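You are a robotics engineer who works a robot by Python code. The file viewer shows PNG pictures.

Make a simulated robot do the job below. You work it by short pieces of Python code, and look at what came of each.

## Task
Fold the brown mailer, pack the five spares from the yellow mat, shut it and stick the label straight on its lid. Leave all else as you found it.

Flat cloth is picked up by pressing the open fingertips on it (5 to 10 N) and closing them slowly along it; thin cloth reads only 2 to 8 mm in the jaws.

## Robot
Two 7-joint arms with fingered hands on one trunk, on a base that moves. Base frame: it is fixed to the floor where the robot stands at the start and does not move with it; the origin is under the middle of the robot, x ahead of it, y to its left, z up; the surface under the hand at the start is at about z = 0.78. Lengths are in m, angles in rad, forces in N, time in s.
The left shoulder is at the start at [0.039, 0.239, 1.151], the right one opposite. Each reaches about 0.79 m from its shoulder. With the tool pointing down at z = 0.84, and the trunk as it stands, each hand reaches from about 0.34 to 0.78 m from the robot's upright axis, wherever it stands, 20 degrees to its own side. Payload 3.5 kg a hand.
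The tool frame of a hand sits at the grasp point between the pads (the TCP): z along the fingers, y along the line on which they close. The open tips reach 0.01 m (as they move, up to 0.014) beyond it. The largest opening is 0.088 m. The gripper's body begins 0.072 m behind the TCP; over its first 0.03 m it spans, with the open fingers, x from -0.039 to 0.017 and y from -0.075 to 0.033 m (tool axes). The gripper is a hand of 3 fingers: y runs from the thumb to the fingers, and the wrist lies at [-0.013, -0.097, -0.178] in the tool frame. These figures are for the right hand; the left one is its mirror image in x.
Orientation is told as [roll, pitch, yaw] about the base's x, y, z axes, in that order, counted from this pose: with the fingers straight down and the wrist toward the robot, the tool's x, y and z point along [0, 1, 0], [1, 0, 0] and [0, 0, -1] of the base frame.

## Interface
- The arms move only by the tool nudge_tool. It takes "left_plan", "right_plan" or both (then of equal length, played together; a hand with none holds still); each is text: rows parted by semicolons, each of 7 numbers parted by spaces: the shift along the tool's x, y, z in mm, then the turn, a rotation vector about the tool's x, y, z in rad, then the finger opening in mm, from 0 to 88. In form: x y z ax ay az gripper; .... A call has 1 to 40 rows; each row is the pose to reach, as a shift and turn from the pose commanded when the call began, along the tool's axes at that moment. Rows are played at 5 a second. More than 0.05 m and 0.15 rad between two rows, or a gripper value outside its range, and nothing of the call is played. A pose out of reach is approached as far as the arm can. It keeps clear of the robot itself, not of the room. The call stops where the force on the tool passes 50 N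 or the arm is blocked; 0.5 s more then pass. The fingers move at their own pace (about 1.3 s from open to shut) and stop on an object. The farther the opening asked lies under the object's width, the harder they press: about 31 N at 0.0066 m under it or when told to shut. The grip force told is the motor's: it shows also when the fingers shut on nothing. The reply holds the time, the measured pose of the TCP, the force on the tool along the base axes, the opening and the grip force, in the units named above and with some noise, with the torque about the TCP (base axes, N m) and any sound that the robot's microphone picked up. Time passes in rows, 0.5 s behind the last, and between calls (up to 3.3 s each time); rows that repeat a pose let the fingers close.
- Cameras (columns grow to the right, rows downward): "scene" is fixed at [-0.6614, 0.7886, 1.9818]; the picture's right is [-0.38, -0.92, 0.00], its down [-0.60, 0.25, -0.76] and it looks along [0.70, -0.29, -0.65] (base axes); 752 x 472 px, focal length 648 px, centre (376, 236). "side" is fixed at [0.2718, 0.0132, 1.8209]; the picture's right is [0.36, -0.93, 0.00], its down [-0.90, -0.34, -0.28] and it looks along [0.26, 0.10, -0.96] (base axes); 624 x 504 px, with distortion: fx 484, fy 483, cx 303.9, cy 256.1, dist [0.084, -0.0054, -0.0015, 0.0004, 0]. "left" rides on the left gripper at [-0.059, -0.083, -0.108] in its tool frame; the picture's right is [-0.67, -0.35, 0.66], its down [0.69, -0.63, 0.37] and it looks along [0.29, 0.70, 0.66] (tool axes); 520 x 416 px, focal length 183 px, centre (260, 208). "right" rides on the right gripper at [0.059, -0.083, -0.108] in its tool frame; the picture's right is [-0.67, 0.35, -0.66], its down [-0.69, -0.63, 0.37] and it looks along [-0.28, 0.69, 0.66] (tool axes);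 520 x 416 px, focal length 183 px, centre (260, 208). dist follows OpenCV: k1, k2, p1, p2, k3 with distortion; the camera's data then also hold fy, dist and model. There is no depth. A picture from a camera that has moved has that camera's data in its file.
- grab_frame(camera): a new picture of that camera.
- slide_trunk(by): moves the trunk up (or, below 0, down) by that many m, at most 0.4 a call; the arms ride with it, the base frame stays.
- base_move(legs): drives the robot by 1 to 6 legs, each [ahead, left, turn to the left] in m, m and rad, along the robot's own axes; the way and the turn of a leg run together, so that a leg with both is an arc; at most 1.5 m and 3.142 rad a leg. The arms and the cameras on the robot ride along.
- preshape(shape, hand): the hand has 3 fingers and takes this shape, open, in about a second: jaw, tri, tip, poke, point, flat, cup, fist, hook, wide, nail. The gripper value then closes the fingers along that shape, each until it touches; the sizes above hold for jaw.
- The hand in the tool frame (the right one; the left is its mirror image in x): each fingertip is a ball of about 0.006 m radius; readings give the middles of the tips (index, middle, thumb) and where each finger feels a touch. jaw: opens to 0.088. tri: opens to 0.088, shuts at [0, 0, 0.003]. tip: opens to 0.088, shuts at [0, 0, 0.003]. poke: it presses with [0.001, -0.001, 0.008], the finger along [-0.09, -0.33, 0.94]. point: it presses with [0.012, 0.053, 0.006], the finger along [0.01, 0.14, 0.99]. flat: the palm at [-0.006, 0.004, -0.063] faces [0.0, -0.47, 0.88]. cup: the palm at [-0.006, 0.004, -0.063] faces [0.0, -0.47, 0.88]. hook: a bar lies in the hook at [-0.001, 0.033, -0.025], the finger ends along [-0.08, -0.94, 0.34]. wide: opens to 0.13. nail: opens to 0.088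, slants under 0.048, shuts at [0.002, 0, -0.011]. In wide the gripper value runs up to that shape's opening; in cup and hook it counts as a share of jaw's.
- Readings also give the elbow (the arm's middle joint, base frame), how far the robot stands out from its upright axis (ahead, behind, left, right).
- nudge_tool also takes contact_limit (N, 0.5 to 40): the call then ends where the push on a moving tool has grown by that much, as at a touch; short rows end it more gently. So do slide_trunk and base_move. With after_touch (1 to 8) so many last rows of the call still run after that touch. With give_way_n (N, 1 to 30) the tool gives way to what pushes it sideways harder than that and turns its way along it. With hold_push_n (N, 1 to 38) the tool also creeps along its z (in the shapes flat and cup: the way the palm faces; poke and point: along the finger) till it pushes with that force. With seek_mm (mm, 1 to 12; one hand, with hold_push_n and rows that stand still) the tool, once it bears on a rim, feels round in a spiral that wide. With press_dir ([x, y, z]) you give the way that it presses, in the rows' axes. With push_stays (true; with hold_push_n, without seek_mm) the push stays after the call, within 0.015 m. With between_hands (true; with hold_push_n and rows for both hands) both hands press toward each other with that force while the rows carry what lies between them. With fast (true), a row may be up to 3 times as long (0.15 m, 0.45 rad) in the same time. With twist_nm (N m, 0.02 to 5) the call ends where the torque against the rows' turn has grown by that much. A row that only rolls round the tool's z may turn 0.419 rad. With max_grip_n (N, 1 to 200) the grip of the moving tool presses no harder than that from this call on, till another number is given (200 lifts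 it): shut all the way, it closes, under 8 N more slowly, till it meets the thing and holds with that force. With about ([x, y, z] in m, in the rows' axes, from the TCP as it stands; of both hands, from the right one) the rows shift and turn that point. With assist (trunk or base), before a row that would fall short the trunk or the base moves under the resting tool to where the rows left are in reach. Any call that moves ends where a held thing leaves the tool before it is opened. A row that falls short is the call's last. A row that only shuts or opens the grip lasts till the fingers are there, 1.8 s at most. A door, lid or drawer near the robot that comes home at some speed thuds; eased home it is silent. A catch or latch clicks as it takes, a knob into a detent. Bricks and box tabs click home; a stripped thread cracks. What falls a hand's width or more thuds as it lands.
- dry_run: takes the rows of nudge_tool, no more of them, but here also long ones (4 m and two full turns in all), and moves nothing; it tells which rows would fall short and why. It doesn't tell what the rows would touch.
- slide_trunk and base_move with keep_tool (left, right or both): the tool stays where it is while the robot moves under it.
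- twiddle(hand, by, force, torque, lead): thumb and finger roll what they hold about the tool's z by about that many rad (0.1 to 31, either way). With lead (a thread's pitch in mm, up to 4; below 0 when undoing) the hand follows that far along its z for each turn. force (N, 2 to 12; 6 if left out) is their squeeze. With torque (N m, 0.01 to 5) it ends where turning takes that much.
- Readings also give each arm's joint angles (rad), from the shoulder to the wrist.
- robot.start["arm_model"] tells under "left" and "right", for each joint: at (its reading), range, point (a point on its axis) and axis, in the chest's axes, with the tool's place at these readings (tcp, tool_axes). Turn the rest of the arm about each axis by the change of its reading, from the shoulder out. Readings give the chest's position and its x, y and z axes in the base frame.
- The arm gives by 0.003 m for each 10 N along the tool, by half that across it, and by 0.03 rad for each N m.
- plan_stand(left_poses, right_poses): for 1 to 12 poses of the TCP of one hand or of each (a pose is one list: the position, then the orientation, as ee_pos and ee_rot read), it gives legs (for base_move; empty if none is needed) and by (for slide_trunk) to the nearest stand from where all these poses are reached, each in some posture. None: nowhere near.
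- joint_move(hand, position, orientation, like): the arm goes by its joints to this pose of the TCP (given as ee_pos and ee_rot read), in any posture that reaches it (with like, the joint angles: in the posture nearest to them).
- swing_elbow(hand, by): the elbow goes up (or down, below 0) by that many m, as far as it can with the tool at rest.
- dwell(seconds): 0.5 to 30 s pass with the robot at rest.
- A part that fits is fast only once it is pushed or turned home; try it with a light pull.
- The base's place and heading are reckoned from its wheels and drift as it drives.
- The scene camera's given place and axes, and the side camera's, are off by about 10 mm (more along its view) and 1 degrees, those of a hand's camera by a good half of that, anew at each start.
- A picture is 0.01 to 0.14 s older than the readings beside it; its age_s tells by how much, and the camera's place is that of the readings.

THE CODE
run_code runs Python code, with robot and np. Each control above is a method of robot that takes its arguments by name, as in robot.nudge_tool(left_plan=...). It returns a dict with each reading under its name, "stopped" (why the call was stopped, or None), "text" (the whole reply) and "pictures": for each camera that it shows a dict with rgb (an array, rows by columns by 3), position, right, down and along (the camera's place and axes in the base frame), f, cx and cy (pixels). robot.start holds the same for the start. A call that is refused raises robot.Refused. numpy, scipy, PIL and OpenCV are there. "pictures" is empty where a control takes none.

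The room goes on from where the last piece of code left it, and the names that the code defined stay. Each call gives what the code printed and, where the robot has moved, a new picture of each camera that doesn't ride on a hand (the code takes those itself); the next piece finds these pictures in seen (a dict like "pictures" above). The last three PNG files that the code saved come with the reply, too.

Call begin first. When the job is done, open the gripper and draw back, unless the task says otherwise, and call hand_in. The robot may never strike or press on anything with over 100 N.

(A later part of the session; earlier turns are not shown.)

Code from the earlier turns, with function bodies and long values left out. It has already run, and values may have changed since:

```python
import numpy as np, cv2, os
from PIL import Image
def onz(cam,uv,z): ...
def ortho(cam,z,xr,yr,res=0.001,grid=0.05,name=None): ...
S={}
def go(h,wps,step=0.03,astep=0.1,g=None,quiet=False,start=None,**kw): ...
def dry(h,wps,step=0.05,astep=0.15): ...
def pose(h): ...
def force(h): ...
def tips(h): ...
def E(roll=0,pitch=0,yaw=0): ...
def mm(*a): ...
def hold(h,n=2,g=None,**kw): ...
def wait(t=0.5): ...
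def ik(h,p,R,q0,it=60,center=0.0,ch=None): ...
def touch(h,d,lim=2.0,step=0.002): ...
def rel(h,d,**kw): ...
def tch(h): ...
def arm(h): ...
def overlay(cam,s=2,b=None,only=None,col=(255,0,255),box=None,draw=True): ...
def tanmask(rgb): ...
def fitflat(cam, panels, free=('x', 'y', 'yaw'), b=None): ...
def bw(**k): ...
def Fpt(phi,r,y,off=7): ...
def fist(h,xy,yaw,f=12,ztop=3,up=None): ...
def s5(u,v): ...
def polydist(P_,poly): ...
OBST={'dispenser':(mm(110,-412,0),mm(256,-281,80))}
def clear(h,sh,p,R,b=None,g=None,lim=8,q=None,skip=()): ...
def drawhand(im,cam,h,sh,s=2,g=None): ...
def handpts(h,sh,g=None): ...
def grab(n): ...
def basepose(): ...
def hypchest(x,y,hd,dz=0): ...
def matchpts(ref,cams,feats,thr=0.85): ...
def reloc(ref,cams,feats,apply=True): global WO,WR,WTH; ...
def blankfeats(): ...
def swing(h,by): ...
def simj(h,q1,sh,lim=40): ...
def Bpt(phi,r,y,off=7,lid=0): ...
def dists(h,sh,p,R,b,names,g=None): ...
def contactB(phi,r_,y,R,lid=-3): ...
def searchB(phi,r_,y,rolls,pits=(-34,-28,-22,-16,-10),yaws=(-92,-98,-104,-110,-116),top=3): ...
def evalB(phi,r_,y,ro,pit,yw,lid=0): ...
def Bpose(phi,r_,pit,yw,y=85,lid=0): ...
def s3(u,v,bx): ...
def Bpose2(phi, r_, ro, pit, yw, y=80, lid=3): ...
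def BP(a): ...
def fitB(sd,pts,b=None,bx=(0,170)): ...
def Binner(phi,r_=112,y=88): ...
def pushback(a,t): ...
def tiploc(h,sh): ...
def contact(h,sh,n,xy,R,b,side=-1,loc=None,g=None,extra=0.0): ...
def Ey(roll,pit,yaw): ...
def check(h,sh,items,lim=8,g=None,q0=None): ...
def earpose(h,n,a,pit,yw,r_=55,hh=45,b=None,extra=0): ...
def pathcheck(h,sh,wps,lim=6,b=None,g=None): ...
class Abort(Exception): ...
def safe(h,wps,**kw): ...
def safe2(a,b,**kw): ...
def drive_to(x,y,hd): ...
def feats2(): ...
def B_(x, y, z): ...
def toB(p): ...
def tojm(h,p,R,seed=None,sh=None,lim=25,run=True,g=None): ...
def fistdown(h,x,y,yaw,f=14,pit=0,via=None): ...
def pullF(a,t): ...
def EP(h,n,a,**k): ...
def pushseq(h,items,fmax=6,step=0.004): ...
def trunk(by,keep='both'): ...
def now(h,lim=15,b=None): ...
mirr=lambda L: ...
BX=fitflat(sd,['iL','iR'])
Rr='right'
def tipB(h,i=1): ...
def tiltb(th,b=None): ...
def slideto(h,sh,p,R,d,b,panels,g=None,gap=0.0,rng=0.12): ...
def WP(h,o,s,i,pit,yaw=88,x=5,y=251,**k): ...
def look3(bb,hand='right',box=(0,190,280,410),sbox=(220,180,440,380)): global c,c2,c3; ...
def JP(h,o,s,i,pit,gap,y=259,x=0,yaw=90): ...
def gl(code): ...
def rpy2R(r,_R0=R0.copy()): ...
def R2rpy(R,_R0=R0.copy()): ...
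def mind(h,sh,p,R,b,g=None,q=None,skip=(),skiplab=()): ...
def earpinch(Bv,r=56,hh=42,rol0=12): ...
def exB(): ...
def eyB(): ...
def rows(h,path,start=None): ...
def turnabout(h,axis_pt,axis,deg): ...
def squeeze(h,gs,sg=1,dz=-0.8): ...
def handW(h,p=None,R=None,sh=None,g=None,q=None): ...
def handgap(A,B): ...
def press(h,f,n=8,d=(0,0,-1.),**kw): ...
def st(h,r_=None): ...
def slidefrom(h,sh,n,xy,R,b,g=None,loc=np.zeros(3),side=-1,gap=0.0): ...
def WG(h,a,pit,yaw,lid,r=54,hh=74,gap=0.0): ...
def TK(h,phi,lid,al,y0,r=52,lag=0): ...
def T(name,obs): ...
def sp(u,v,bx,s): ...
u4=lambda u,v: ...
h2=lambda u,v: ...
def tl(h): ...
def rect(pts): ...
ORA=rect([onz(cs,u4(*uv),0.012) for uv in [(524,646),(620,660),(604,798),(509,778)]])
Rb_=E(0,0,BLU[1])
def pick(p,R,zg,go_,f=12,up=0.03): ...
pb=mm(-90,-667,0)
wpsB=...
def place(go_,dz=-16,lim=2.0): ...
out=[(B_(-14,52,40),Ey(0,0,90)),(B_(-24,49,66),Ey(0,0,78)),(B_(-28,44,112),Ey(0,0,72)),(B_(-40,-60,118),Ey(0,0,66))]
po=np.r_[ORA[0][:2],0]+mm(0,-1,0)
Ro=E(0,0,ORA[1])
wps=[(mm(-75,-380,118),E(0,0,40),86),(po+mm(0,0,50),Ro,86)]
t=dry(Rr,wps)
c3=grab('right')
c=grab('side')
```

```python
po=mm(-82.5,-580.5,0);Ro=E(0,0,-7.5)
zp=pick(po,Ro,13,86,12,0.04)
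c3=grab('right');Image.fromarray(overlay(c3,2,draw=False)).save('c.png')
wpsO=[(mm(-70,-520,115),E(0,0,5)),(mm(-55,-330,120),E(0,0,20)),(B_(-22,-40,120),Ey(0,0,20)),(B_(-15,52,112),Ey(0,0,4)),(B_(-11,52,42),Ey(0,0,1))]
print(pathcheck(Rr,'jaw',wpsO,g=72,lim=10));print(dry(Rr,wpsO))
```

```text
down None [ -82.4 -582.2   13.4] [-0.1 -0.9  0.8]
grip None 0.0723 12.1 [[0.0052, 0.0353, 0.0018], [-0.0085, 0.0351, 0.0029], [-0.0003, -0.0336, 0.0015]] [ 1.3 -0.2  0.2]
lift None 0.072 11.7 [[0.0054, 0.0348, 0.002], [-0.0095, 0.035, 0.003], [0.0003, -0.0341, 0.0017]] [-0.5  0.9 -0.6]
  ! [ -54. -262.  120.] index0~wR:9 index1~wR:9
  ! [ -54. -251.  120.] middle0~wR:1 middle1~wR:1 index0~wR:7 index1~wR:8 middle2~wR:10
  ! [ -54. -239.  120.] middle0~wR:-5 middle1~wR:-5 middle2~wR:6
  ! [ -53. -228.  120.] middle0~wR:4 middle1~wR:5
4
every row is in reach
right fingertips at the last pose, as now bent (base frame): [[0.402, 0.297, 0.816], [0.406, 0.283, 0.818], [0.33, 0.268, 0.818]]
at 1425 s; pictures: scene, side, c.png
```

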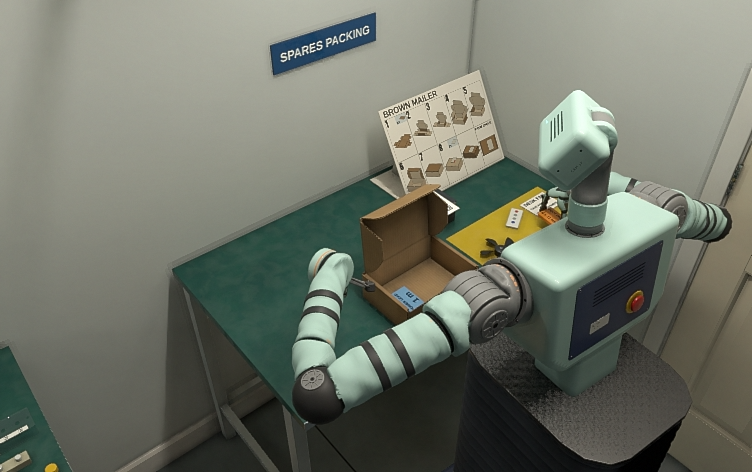

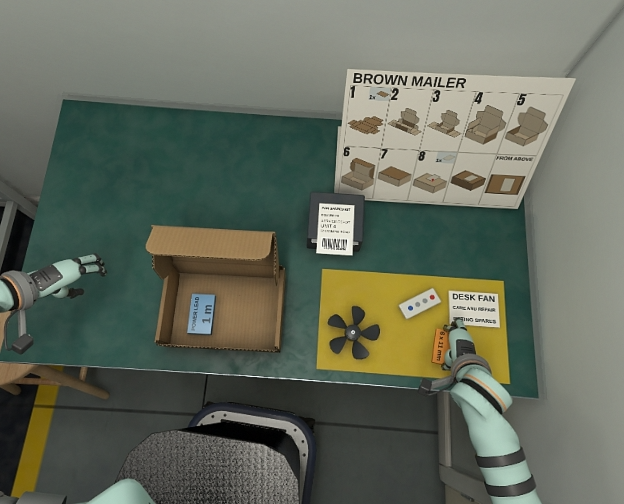

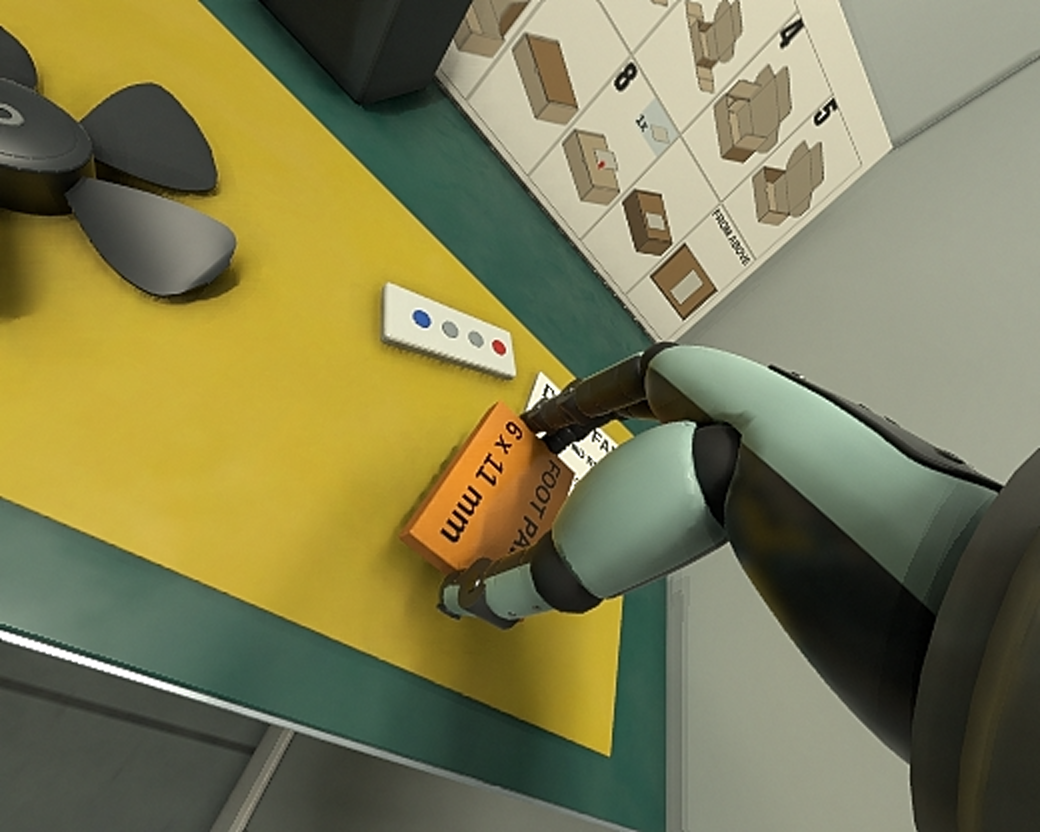

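```python
wpsO=[(mm(-70,-520,112),E(0,0,10)),(mm(-80,-330,112),E(0,0,35)),(B_(-52,-70,112),Ey(0,0,35)),(B_(-25,10,112),Ey(0,0,15)),(B_(-15,50,110),Ey(0,0,4)),(B_(-11,52,42),Ey(0,0,1))]
n=pathcheck(Rr,'jaw',wpsO,g=72,lim=12);t=dry(Rr,wpsO);assert n==0 and 'every row' in t,t
safe(Rr,wpsO[:5],step=0.025);arm(Rr)
safe(Rr,wpsO[5:],step=0.008,contact_limit=3)
place(84)
c3=grab('right');Image.fromarray(overlay(c3,2)).save('c.png')
out=[(B_(-11,52,55),Ey(0,0,1)),(B_(-18,48,110),Ey(0,0,4)),(B_(-35,0,112),Ey(0,0,15)),(B_(-58,-70,112),Ey(0,0,35)),(mm(-85,-330,112),E(0,0,35))]
n=pathcheck(Rr,'jaw',out,g=84,lim=10);assert n==0
safe(Rr,out,step=0.02,quiet=True)
c=grab('side');Image.fromarray(overlay(c,4,box=(110,190,340,400))).save('b.png')
```

```text
right p [-43.7 -68.7 108.7] rpy [0.1 0.5 4.1] F [-0.2  0.5 -0.3] w 0.0734 gf 12.2
right q [0.958, 0.051, -0.986, 1.794, 1.005, -2.297, 1.997] elbow [-192. -353.  183.] wrist [-141.  -91.  289.]
right p [-43.  -67.5  43. ] rpy [ 0.1 -0.1  1.1] F [ 0.2 -0.4 -0.6] w 0.0734 gf 11.8
set stopped in row 14 (r [-11.4  52.5  31.9] [-0.3 -0.1  0.7]
open 0.0825 0.1 None
at 1444 s; pictures: scene, side, c.png, b.png
```

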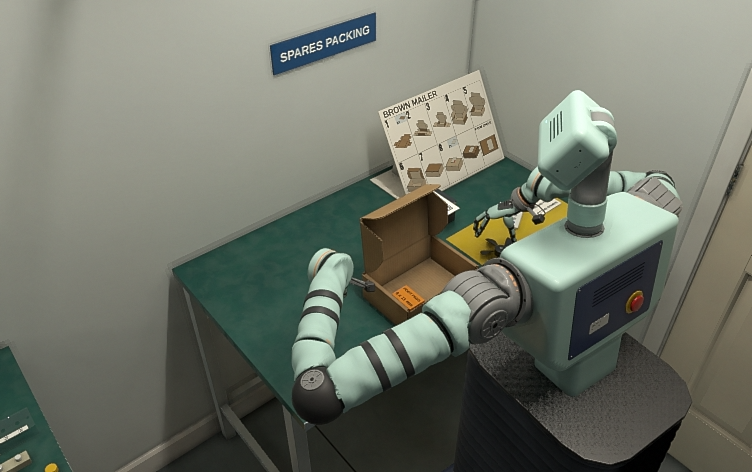

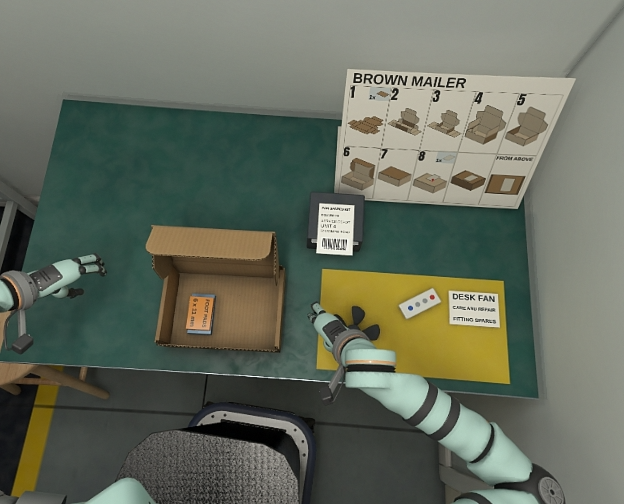

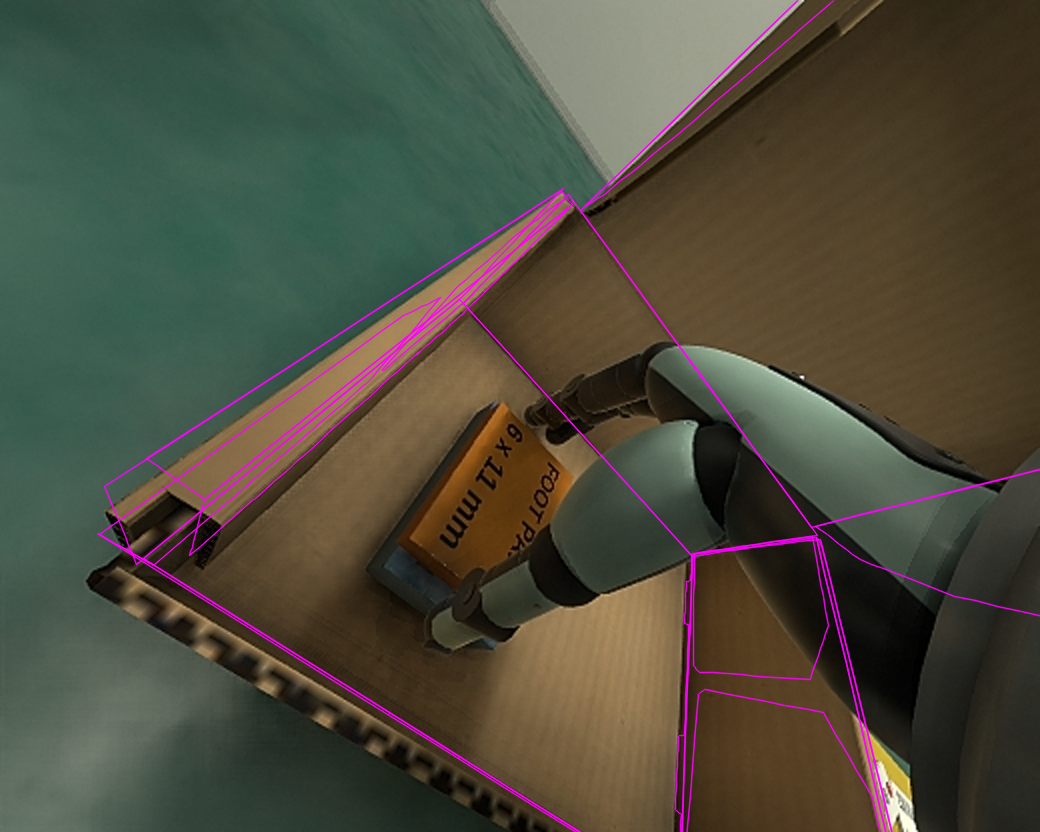

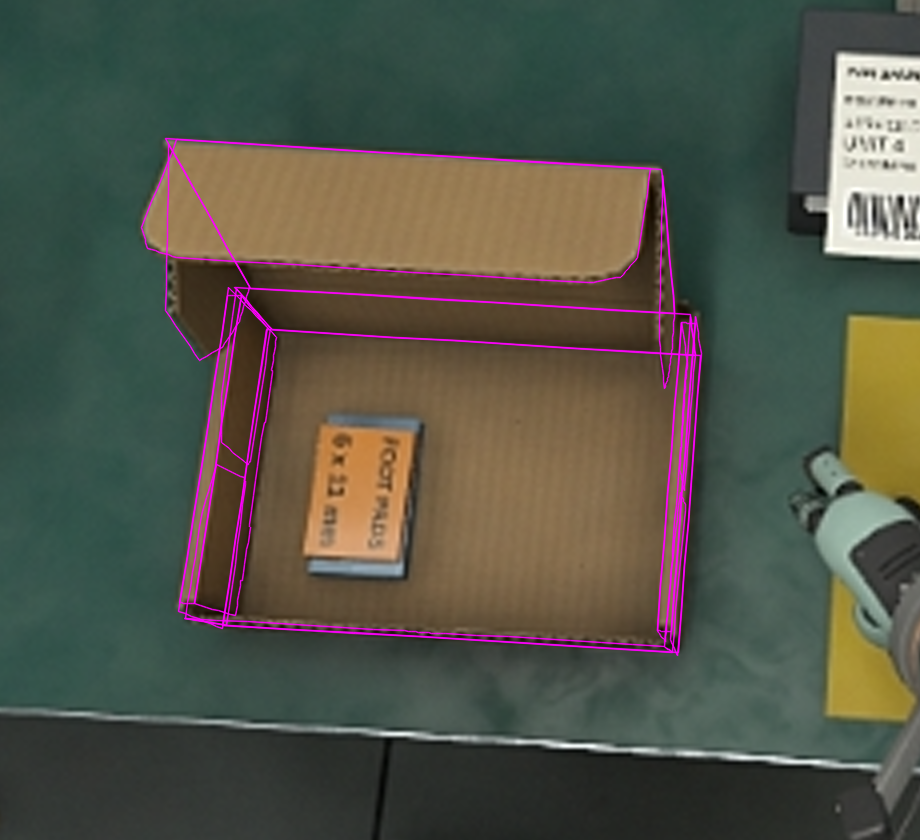

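```python
arm(Rr)
pr=mm(13,-538.5,0);Rm_=E(0,0,30.7)
wps=[(pr+mm(0,0,50),Rm_,54)]
t=dry(Rr,wps);assert 'every row' in t,t
safe(Rr,wps,step=0.025);arm(Rr);wait(0.5)
c3=grab('right');Image.fromarray(ortho(c3,0.010,(-0.07,0.08),(-0.72,-0.47),0.00025,grid=0.02)).save('a.png')
zp=pick(pr,Rm_,12.5,52,12,0.04)
c3=grab('right');Image.fromarray(overlay(c3,2,draw=False)).save('c.png')
```

```text
right q [0.572, 1.075, -0.646, 2.353, 1.234, -1.382, 0.892] elbow [-315. -637.  252.] wrist [-158. -399.  291.]
right p [  10.  -539.    52.2] rpy [-0.1 -0.2 30.8] F [ 0.6 -0.7 -0.1] w 0.0558 gf 0.1
right q [0.459, 1.194, -0.497, 1.649, 1.662, -0.956, -0.073] elbow [-348. -659.  275.] wrist [ -70. -601.  230.]
down None [  11.5 -537.5   14.6] [-0.1 -0.7 -0.3]
grip None 0.0299 11.7 [[0.0058, 0.016, 0.0027], [-0.0103, 0.0167, 0.003], [-0.001, -0.0206, 0.0033]] [0.1 0.5 0.3]
lift None 0.0243 12.0 [[0.0049, 0.013, 0.0041], [-0.0099, 0.0124, 0.0039], [-0.0051, -0.0221, 0.009]] [-0.  -0.1 -0.2]
at 1454 s; pictures: scene, side, a.png, c.png
```

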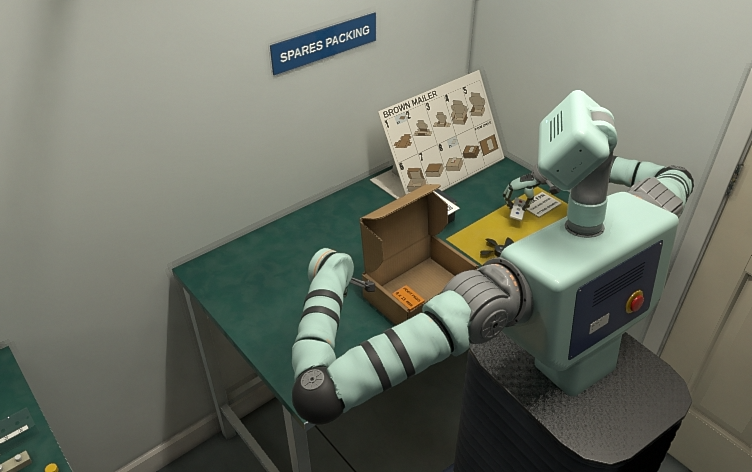

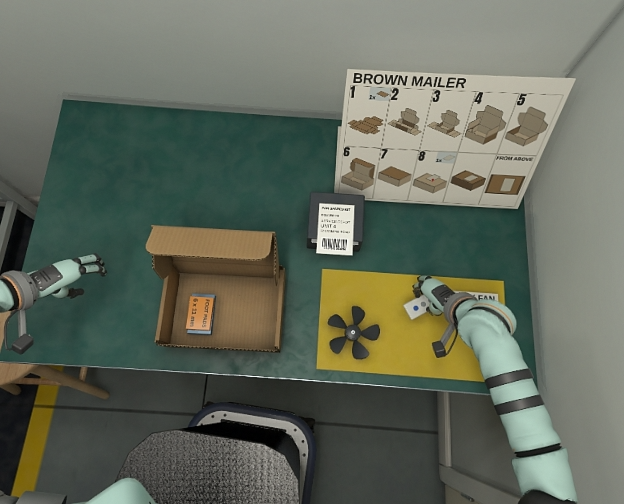

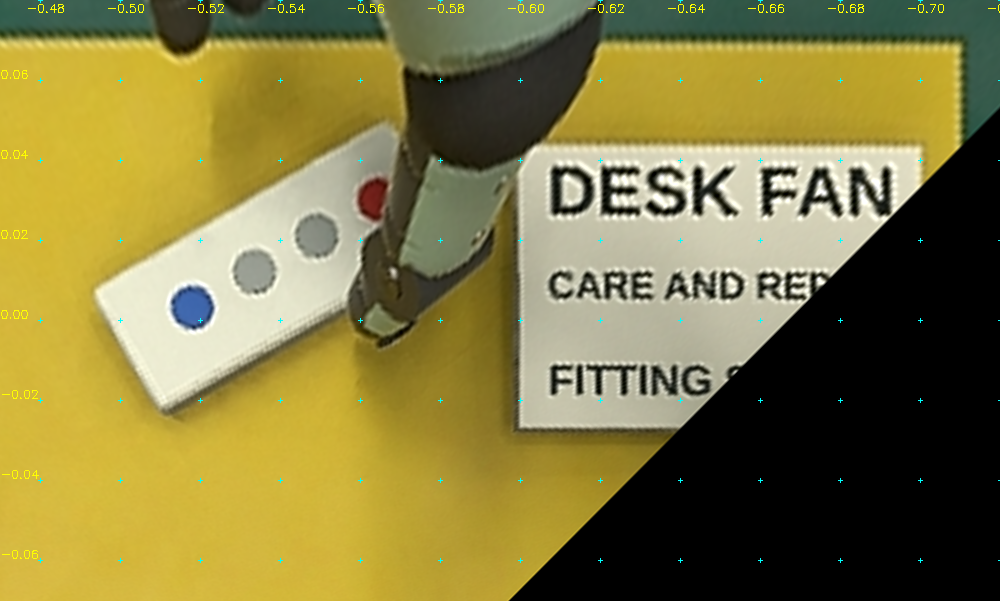

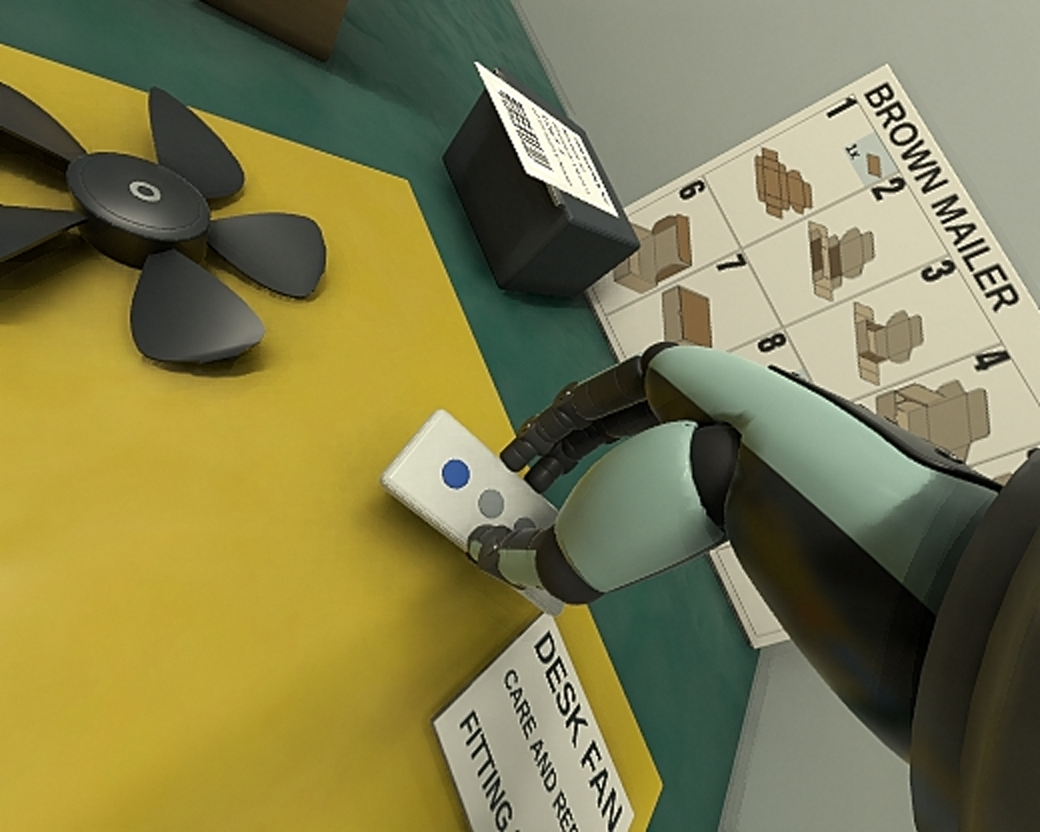

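```python
p,R=pose(Rr)
r=go(Rr,[(np.r_[p[:2],0.024],R)],step=0.006,contact_limit=2,quiet=True);print(r['stopped'],np.round(pose(Rr)[0]*1000,1),tch(Rr))
r=touch(Rr,mm(0,0,-13),2,0.001);print(r['stopped'],np.round(pose(Rr)[0]*1000,1),tch(Rr))
hold(Rr,5,52);wait(0.5)
c3=grab('right');Image.fromarray(ortho(c3,0.010,(-0.07,0.08),(-0.62,-0.47),0.00025,grid=0.02)).save('a.png')
print(np.round(tips(Rr)*1000,1))
```

```text
None [  10.8 -537.6   24.6] [[0.0053, 0.0138, 0.0047], [-0.0103, 0.0124, 0.0042], [-0.0043, -0.0231, 0.0093]]
stopped in row 7 (right hand): the force on the tool changed by as much as was asked; the commanded pose now lies on the row's line, as far along as the tool got [   9.8 -537.    18.8] [[0.0051, 0.0136, 0.0036], [-0.0104, 0.0131, 0.0039], [-0.0041, -0.0212, 0.0088]]
[[  34.6 -516.7   14.8]
 [  41.9 -529.2   15.4]
 [ -18.7 -554.1   16. ]]
at 1460 s; pictures: scene, side, a.png
```

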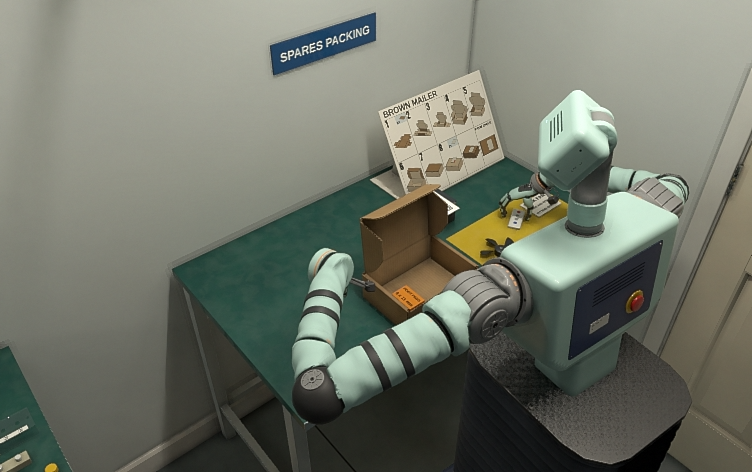

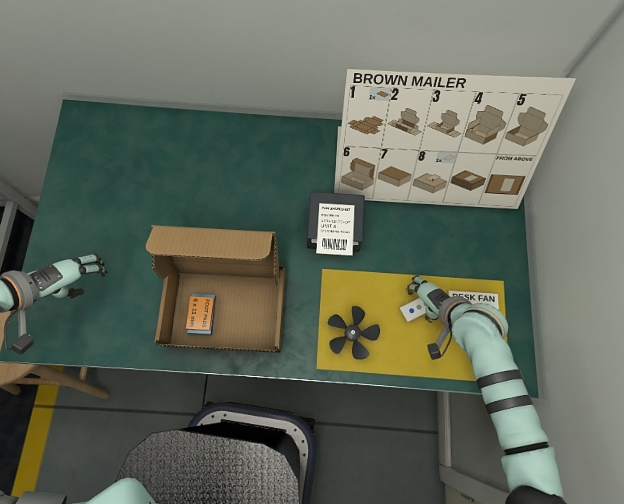

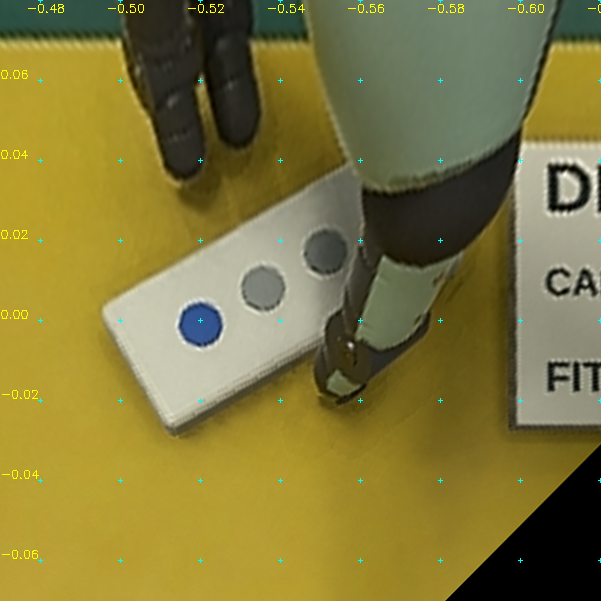

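```python
safe(Rr,[(mm(9,-540,18),Rm_,46)],step=0.004,quiet=True);hold(Rr,3,46);wait(0.5)
r=touch(Rr,mm(0,0,-14),2,0.001);print(r['stopped'] and 'touch',np.round(pose(Rr)[0]*1000,1),np.round(tips(Rr)*1000,1).tolist(),np.round(force(Rr),1))
r=hold(Rr,7,0,max_grip_n=8);print('grip',r['stopped'],S['right_gripper_width'],S['right_grasp_force'],tch(Rr),np.round(force(Rr),1),np.round(tips(Rr)*1000,1).tolist())
r=rel(Rr,mm(0,0,25),step=0.004,quiet=True);wait(1);print('lift',r['stopped'],S['right_gripper_width'],S['right_grasp_force'],tch(Rr))
c3=grab('right');Image.fromarray(overlay(c3,4,draw=False,box=(130,130,390,380))).save('c.png')
```

```text
touch [  10.1 -540.7   12. ] [[31.9, -522.2, 7.9], [39.2, -534.0, 9.2], [-15.8, -556.1, 9.2]] [0.1 0.3 1.6]
grip None 0.0316 7.7 [[0.0056, 0.0168, 0.0036], [-0.0098, 0.0165, 0.0032], [-0.0001, -0.02, 0.0019]] [-0.8  0.4  0.2] [[24.5, -526.2, 9.2], [33.0, -539.1, 9.8], [-10.2, -552.6, 9.7]]
lift None 0.0315 7.3 [[0.0049, 0.0155, 0.0024], [-0.0103, 0.0162, 0.003], [0.0001, -0.02, 0.0015]]
at 1468 s; pictures: scene, side, c.png
```

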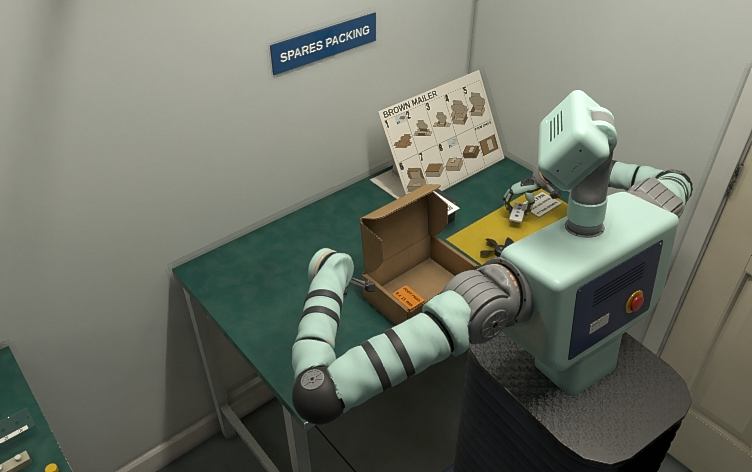

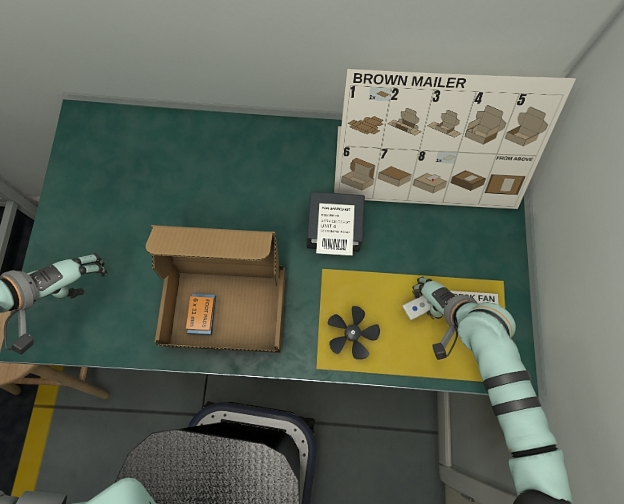

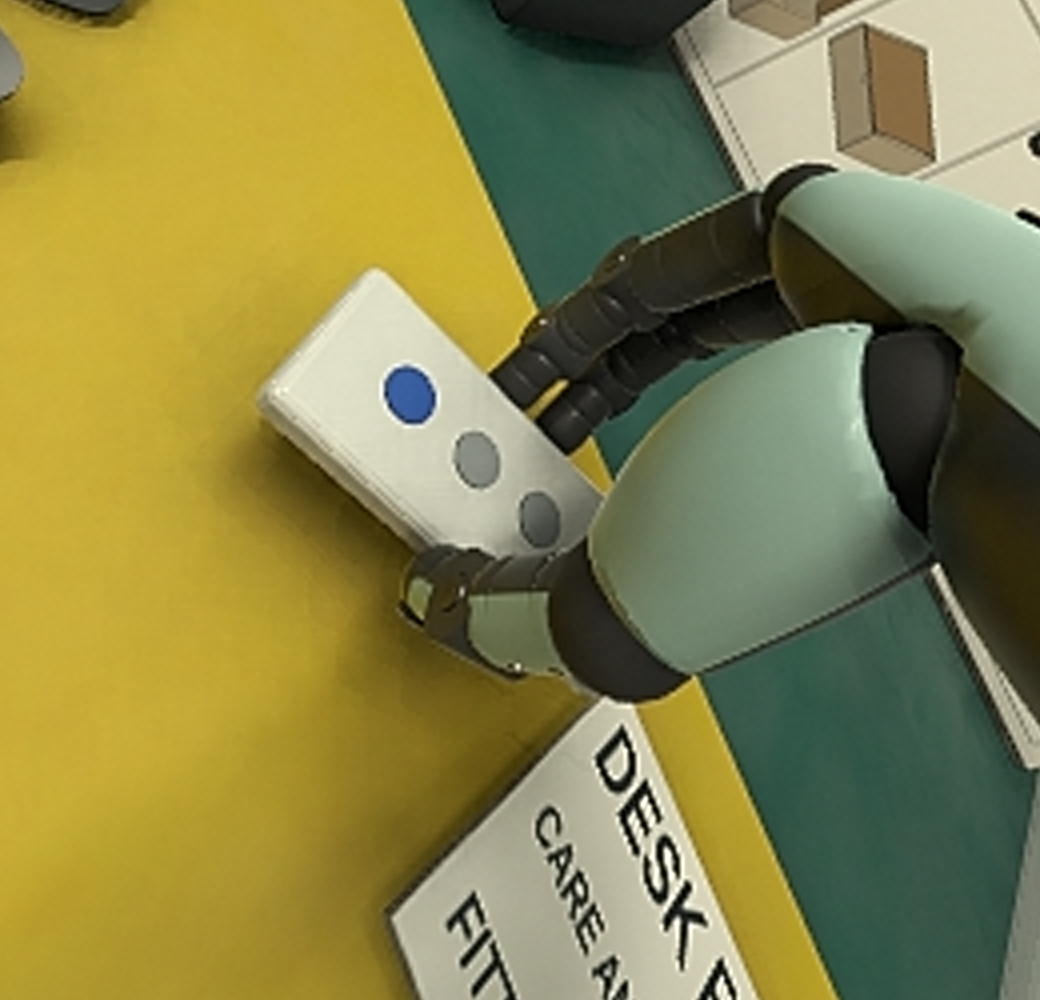

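```python
wpsR=[(mm(-20,-520,90),E(0,0,32)),(mm(-72,-380,112),E(0,0,50)),(B_(-42,-70,114),Ey(0,0,66)),(B_(-28,46,110),Ey(0,0,72)),(B_(-22,51,75),Ey(0,0,77)),(B_(-16,52,52),Ey(0,0,85))]
n=pathcheck(Rr,'jaw',wpsR,g=44,lim=9);t=dry(Rr,wpsR);assert n==0 and 'every row' in t,t
safe(Rr,wpsR[:4],step=0.02);print(S['right_gripper_width'],tch(Rr))
safe(Rr,wpsR[4:],step=0.008,astep=0.04,contact_limit=3)
place(48,-14)
c3=grab('right');Image.fromarray(overlay(c3,2)).save('c.png')
out=[(B_(-17,52,64),Ey(0,0,83)),(B_(-24,50,82),Ey(0,0,76)),(B_(-30,44,112),Ey(0,0,70)),(B_(-45,-70,114),Ey(0,0,62)),(mm(-80,-380,112),E(0,0,40))]
n=pathcheck(Rr,'jaw',out,g=48,lim=8);assert n==0
safe(Rr,out,step=0.018,quiet=True)
c=grab('side');Image.fromarray(overlay(c,4,box=(110,190,340,400))).save('b.png')
```

```text
right p [-58.2 -71.4 109.9] rpy [-0.1  0.3 72.2] F [ 0.3  0.9 -0.1] w 0.0292 gf 7.9
0.0292 [[0.0054, 0.0164, 0.0043], [-0.0102, 0.0164, 0.0031], [0.0, -0.0192, 0.0028]]
right p [-47.3 -67.5  51.4] rpy [-0.5 -0.2 85.2] F [-1.4 -0.5 -0.9] w 0.0291 gf 8.1
set stopped in row 13 (r [-15.6  52.2  39.8] [ 0.3  0.5 -0.1]
open 0.0492 0.0 None
at 1489 s; pictures: scene, side, c.png, b.png
```

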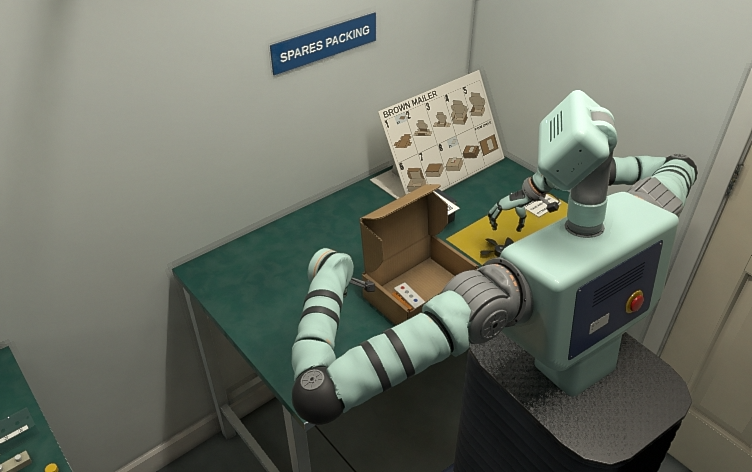

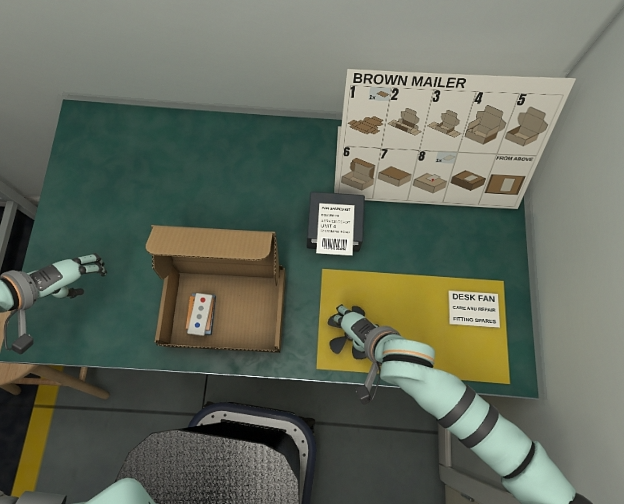

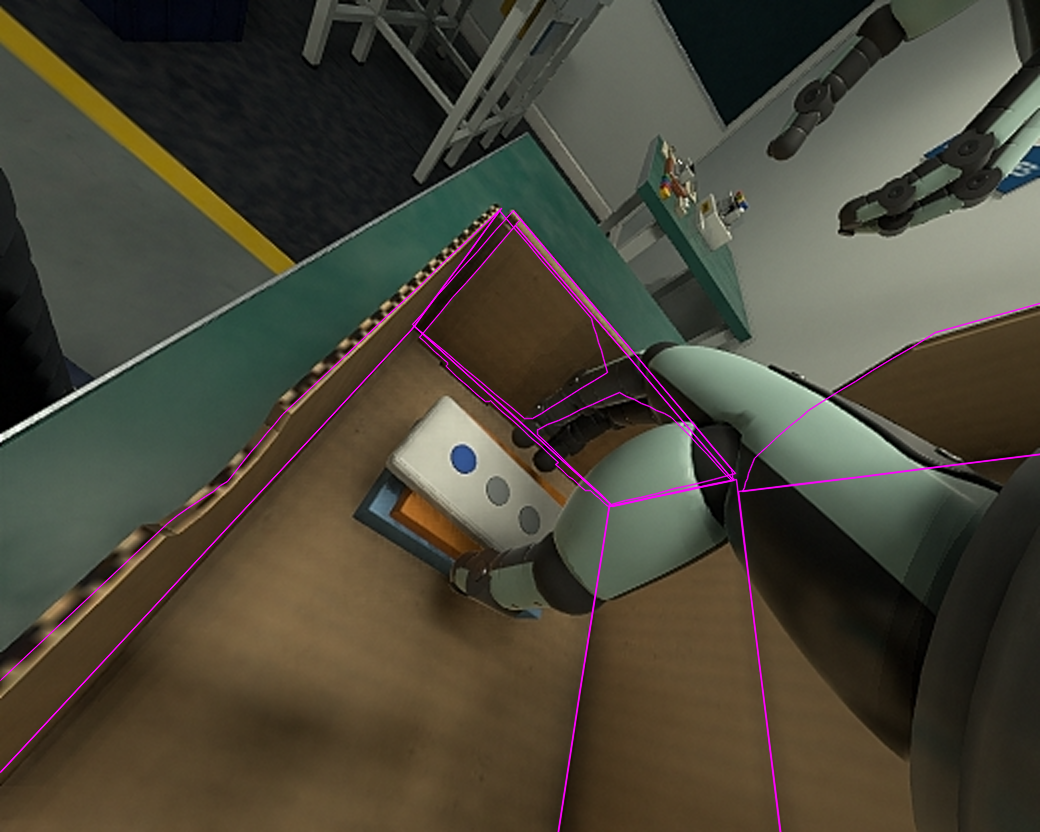

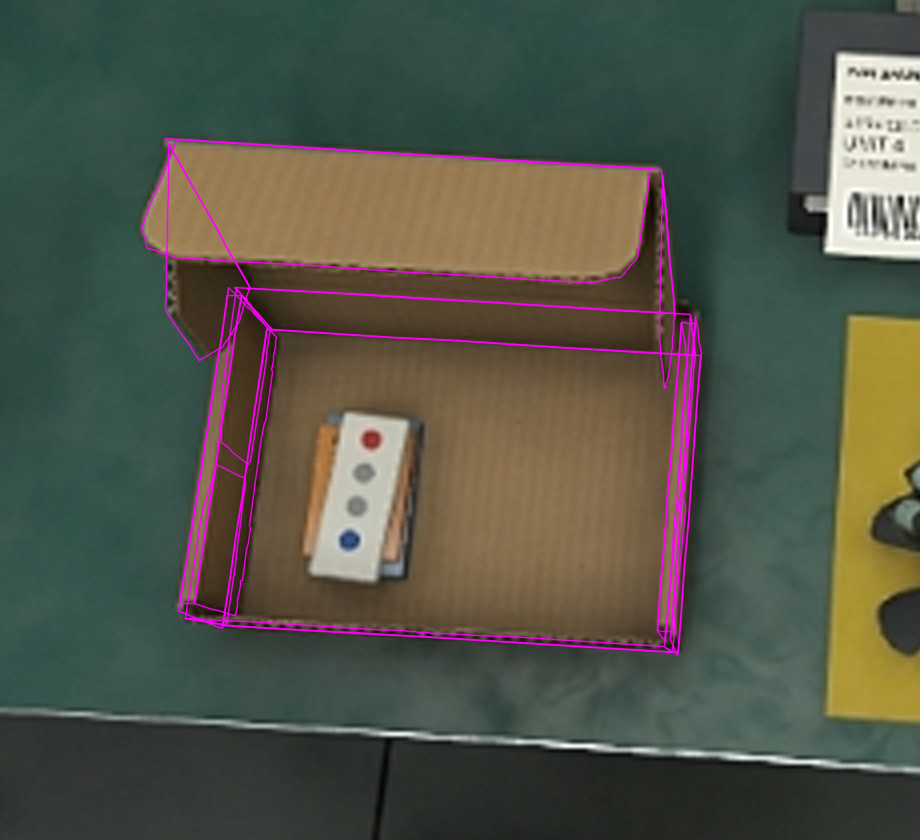

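```python
OBST.pop('items');c=grab('side')
BKr=rect([onz(c,uv,0.005) for uv in [(449,291),(499,294),(499.5,327.5),(449,323)]]);print(BKr)
Image.fromarray(ortho(c,0.004,(-0.2,0.1),(-0.78,-0.45),0.0004,grid=0.02)).save('a.png')
q=S['right_joint angles']
for y,pit in [(-560,-75),(-600,-75),(-560,-65),(-520,-75)]:
    p,R=mm(-178,y,3),E(0,pit,0);qq,e,pts=ik(Rr,p,R,[0,0.5,0,1.5,0,-1,0.5],center=0.2);print(y,pit,np.round(qq,2),round(e,3),np.round(pts[3]*1000),np.round(pts[5]*1000))
    print(dry(Rr,[(mm(-150,y,90),E(0,-30,0)),(mm(-230,y,50),E(0,-55,0)),(mm(-225,y,3),R),(p,R)]))
```

```text
(array([ 0.011 , -0.6548,  0.005 ]), np.float64(-0.9276167694240047), np.float64(72.0), np.float64(106.1))
-560 -75 [-0.42  0.28  0.19  1.49 -0.4   1.2   0.15] 0.0 [-578. -456.  123.] [-375. -573.  -45.]
every row is in reach
right fingertips at the last pose, as now bent (base frame): [[0.387, -0.222, 0.811], [0.39, -0.237, 0.81], [0.372, -0.232, 0.752]]
-600 -75 [-0.38  0.34  0.25  1.39 -0.42  1.25  0.2 ] 0.0 [-565. -478.  123.] [-375. -613.  -45.]
every row is in reach
right fingertips at the last pose, as now bent (base frame): [[0.399, -0.26, 0.811], [0.402, -0.275, 0.81], [0.384, -0.27, 0.752]]
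-560 -65 [-0.51  0.33  0.17  1.65 -0.35  0.9   0.29] 0.0 [-601. -465.  139.] [-380. -573.  -10.]
every row is in reach
right fingertips at the last pose, as now bent (base frame): [[0.391, -0.221, 0.808], [0.395, -0.236, 0.808], [0.367, -0.234, 0.754]]
-520 -75 [-0.46  0.23  0.11  1.57 -0.38  1.15  0.07] 0.0 [-588. -439.  124.] [-375. -533.  -45.]
every row is in reach
right fingertips at the last pose, as now bent (base frame): [[0.375, -0.184, 0.811], [0.379, -0.199, 0.81], [0.361, -0.194, 0.752]]
at 1489 s; pictures: scene, side, a.png
```

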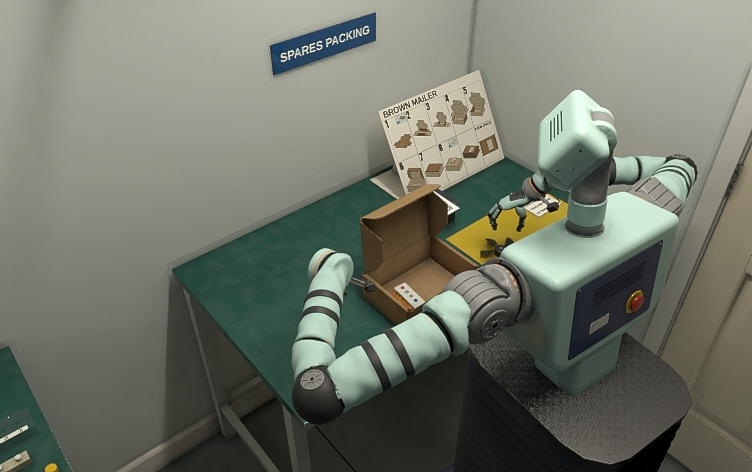

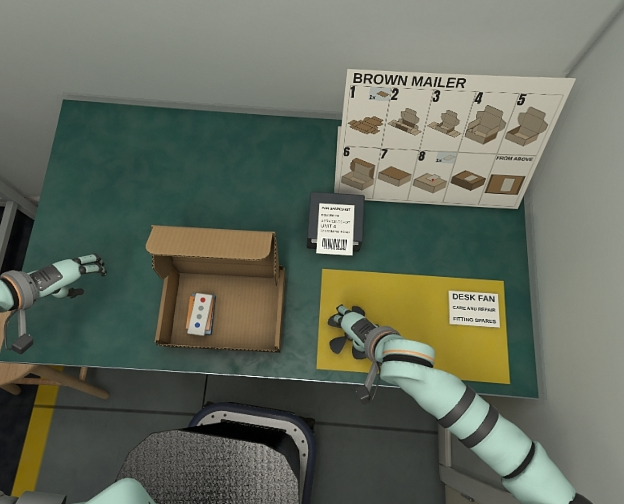

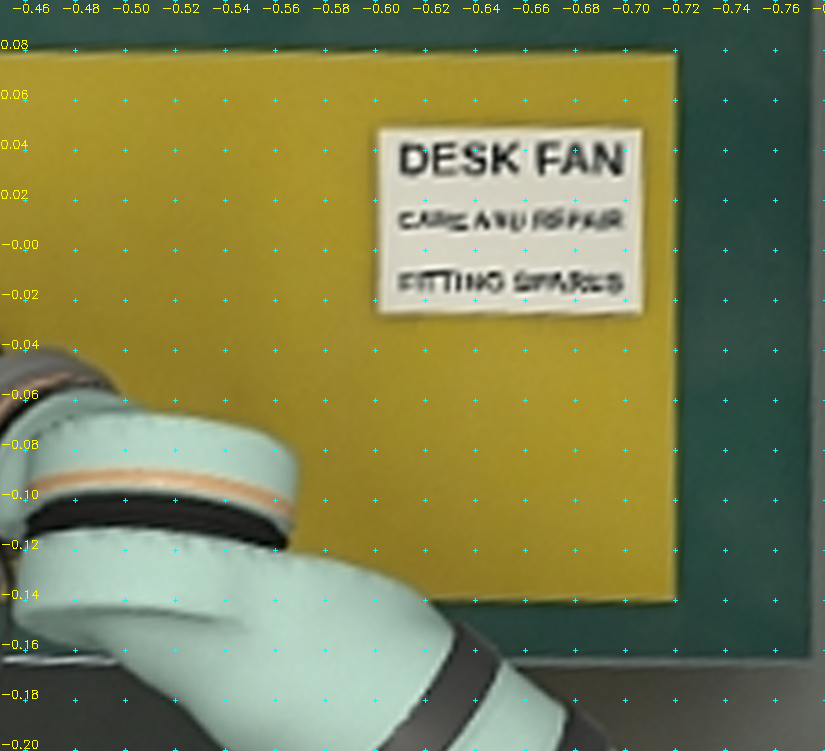

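```python
BK=mm(12,-654,0);Rk=E(0,-1,-0.5)
safe(Rr,[(BK+mm(0,0,60),Rk,86)],step=0.025,quiet=True)
safe(Rr,[(BK+mm(0,0,20),Rk,86)],step=0.01);wait(0.5)
r=touch(Rr,mm(0,0,-14),1.5,0.001);print(np.round(force(Rr),1),np.round(tips(Rr)*1000,1).tolist(),tch(Rr))
r=hold(Rr,5,71,max_grip_n=4);print(r['stopped'],np.round(force(Rr),1),S['right_gripper_width'],S['right_grasp_force'],np.round(tips(Rr)*1000,1).tolist(),tch(Rr))
p,R=pose(Rr);zs=p[2]
r=go(Rr,[(np.r_[mm(-40,-640,0)[:2],zs],R)],step=0.005);print(np.round(tips(Rr)*1000,1).tolist(),tch(Rr))
c3=grab('right');Image.fromarray(overlay(c3,2,draw=False)).save('c.png')
```

```text
right p [  14.1 -654.3   19.1] rpy [ 0.2 -1.3 -0.4] F [ 0.4  0.2 -0.5] w 0.0819 gf 0.1
[ 0.2 -0.1  0.8] [[58.6, -650.8, 9.7], [61.5, -664.9, 9.0], [-36.4, -654.6, 8.6]] [None, [-0.009, 0.0517, 0.0101], [-0.0002, -0.0492, 0.0077]]
None [-2.9 -0.3  2.9] 0.076 4.2 [[56.7, -651.3, 8.0], [56.3, -665.0, 10.4], [-29.3, -656.2, 7.9]] [[0.0049, 0.0377, 0.0073], [-0.009, 0.0367, 0.0058], [0.0014, -0.0437, 0.0081]]
   >> stopped in row 11 (right hand): the held thing left the tool; the commanded pose is now the measured one
right p [ -27.6 -642.8   14. ] rpy [ 0.  -1.7 -0.5] F [-0.9 -0.   1.8] w 0.0721 gf 0.0
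STOPPED stopped in row 11 (right hand): the held thing left the tool; the commanded pose is now the measured one
[[13.3, -638.2, 10.9], [12.7, -653.1, 11.9], [-70.4, -643.4, 10.2]] [[0.0052, 0.0404, 0.0102], [-0.0089, 0.0401, 0.0087], None]
at 1501 s; pictures: scene, side, c.png
```

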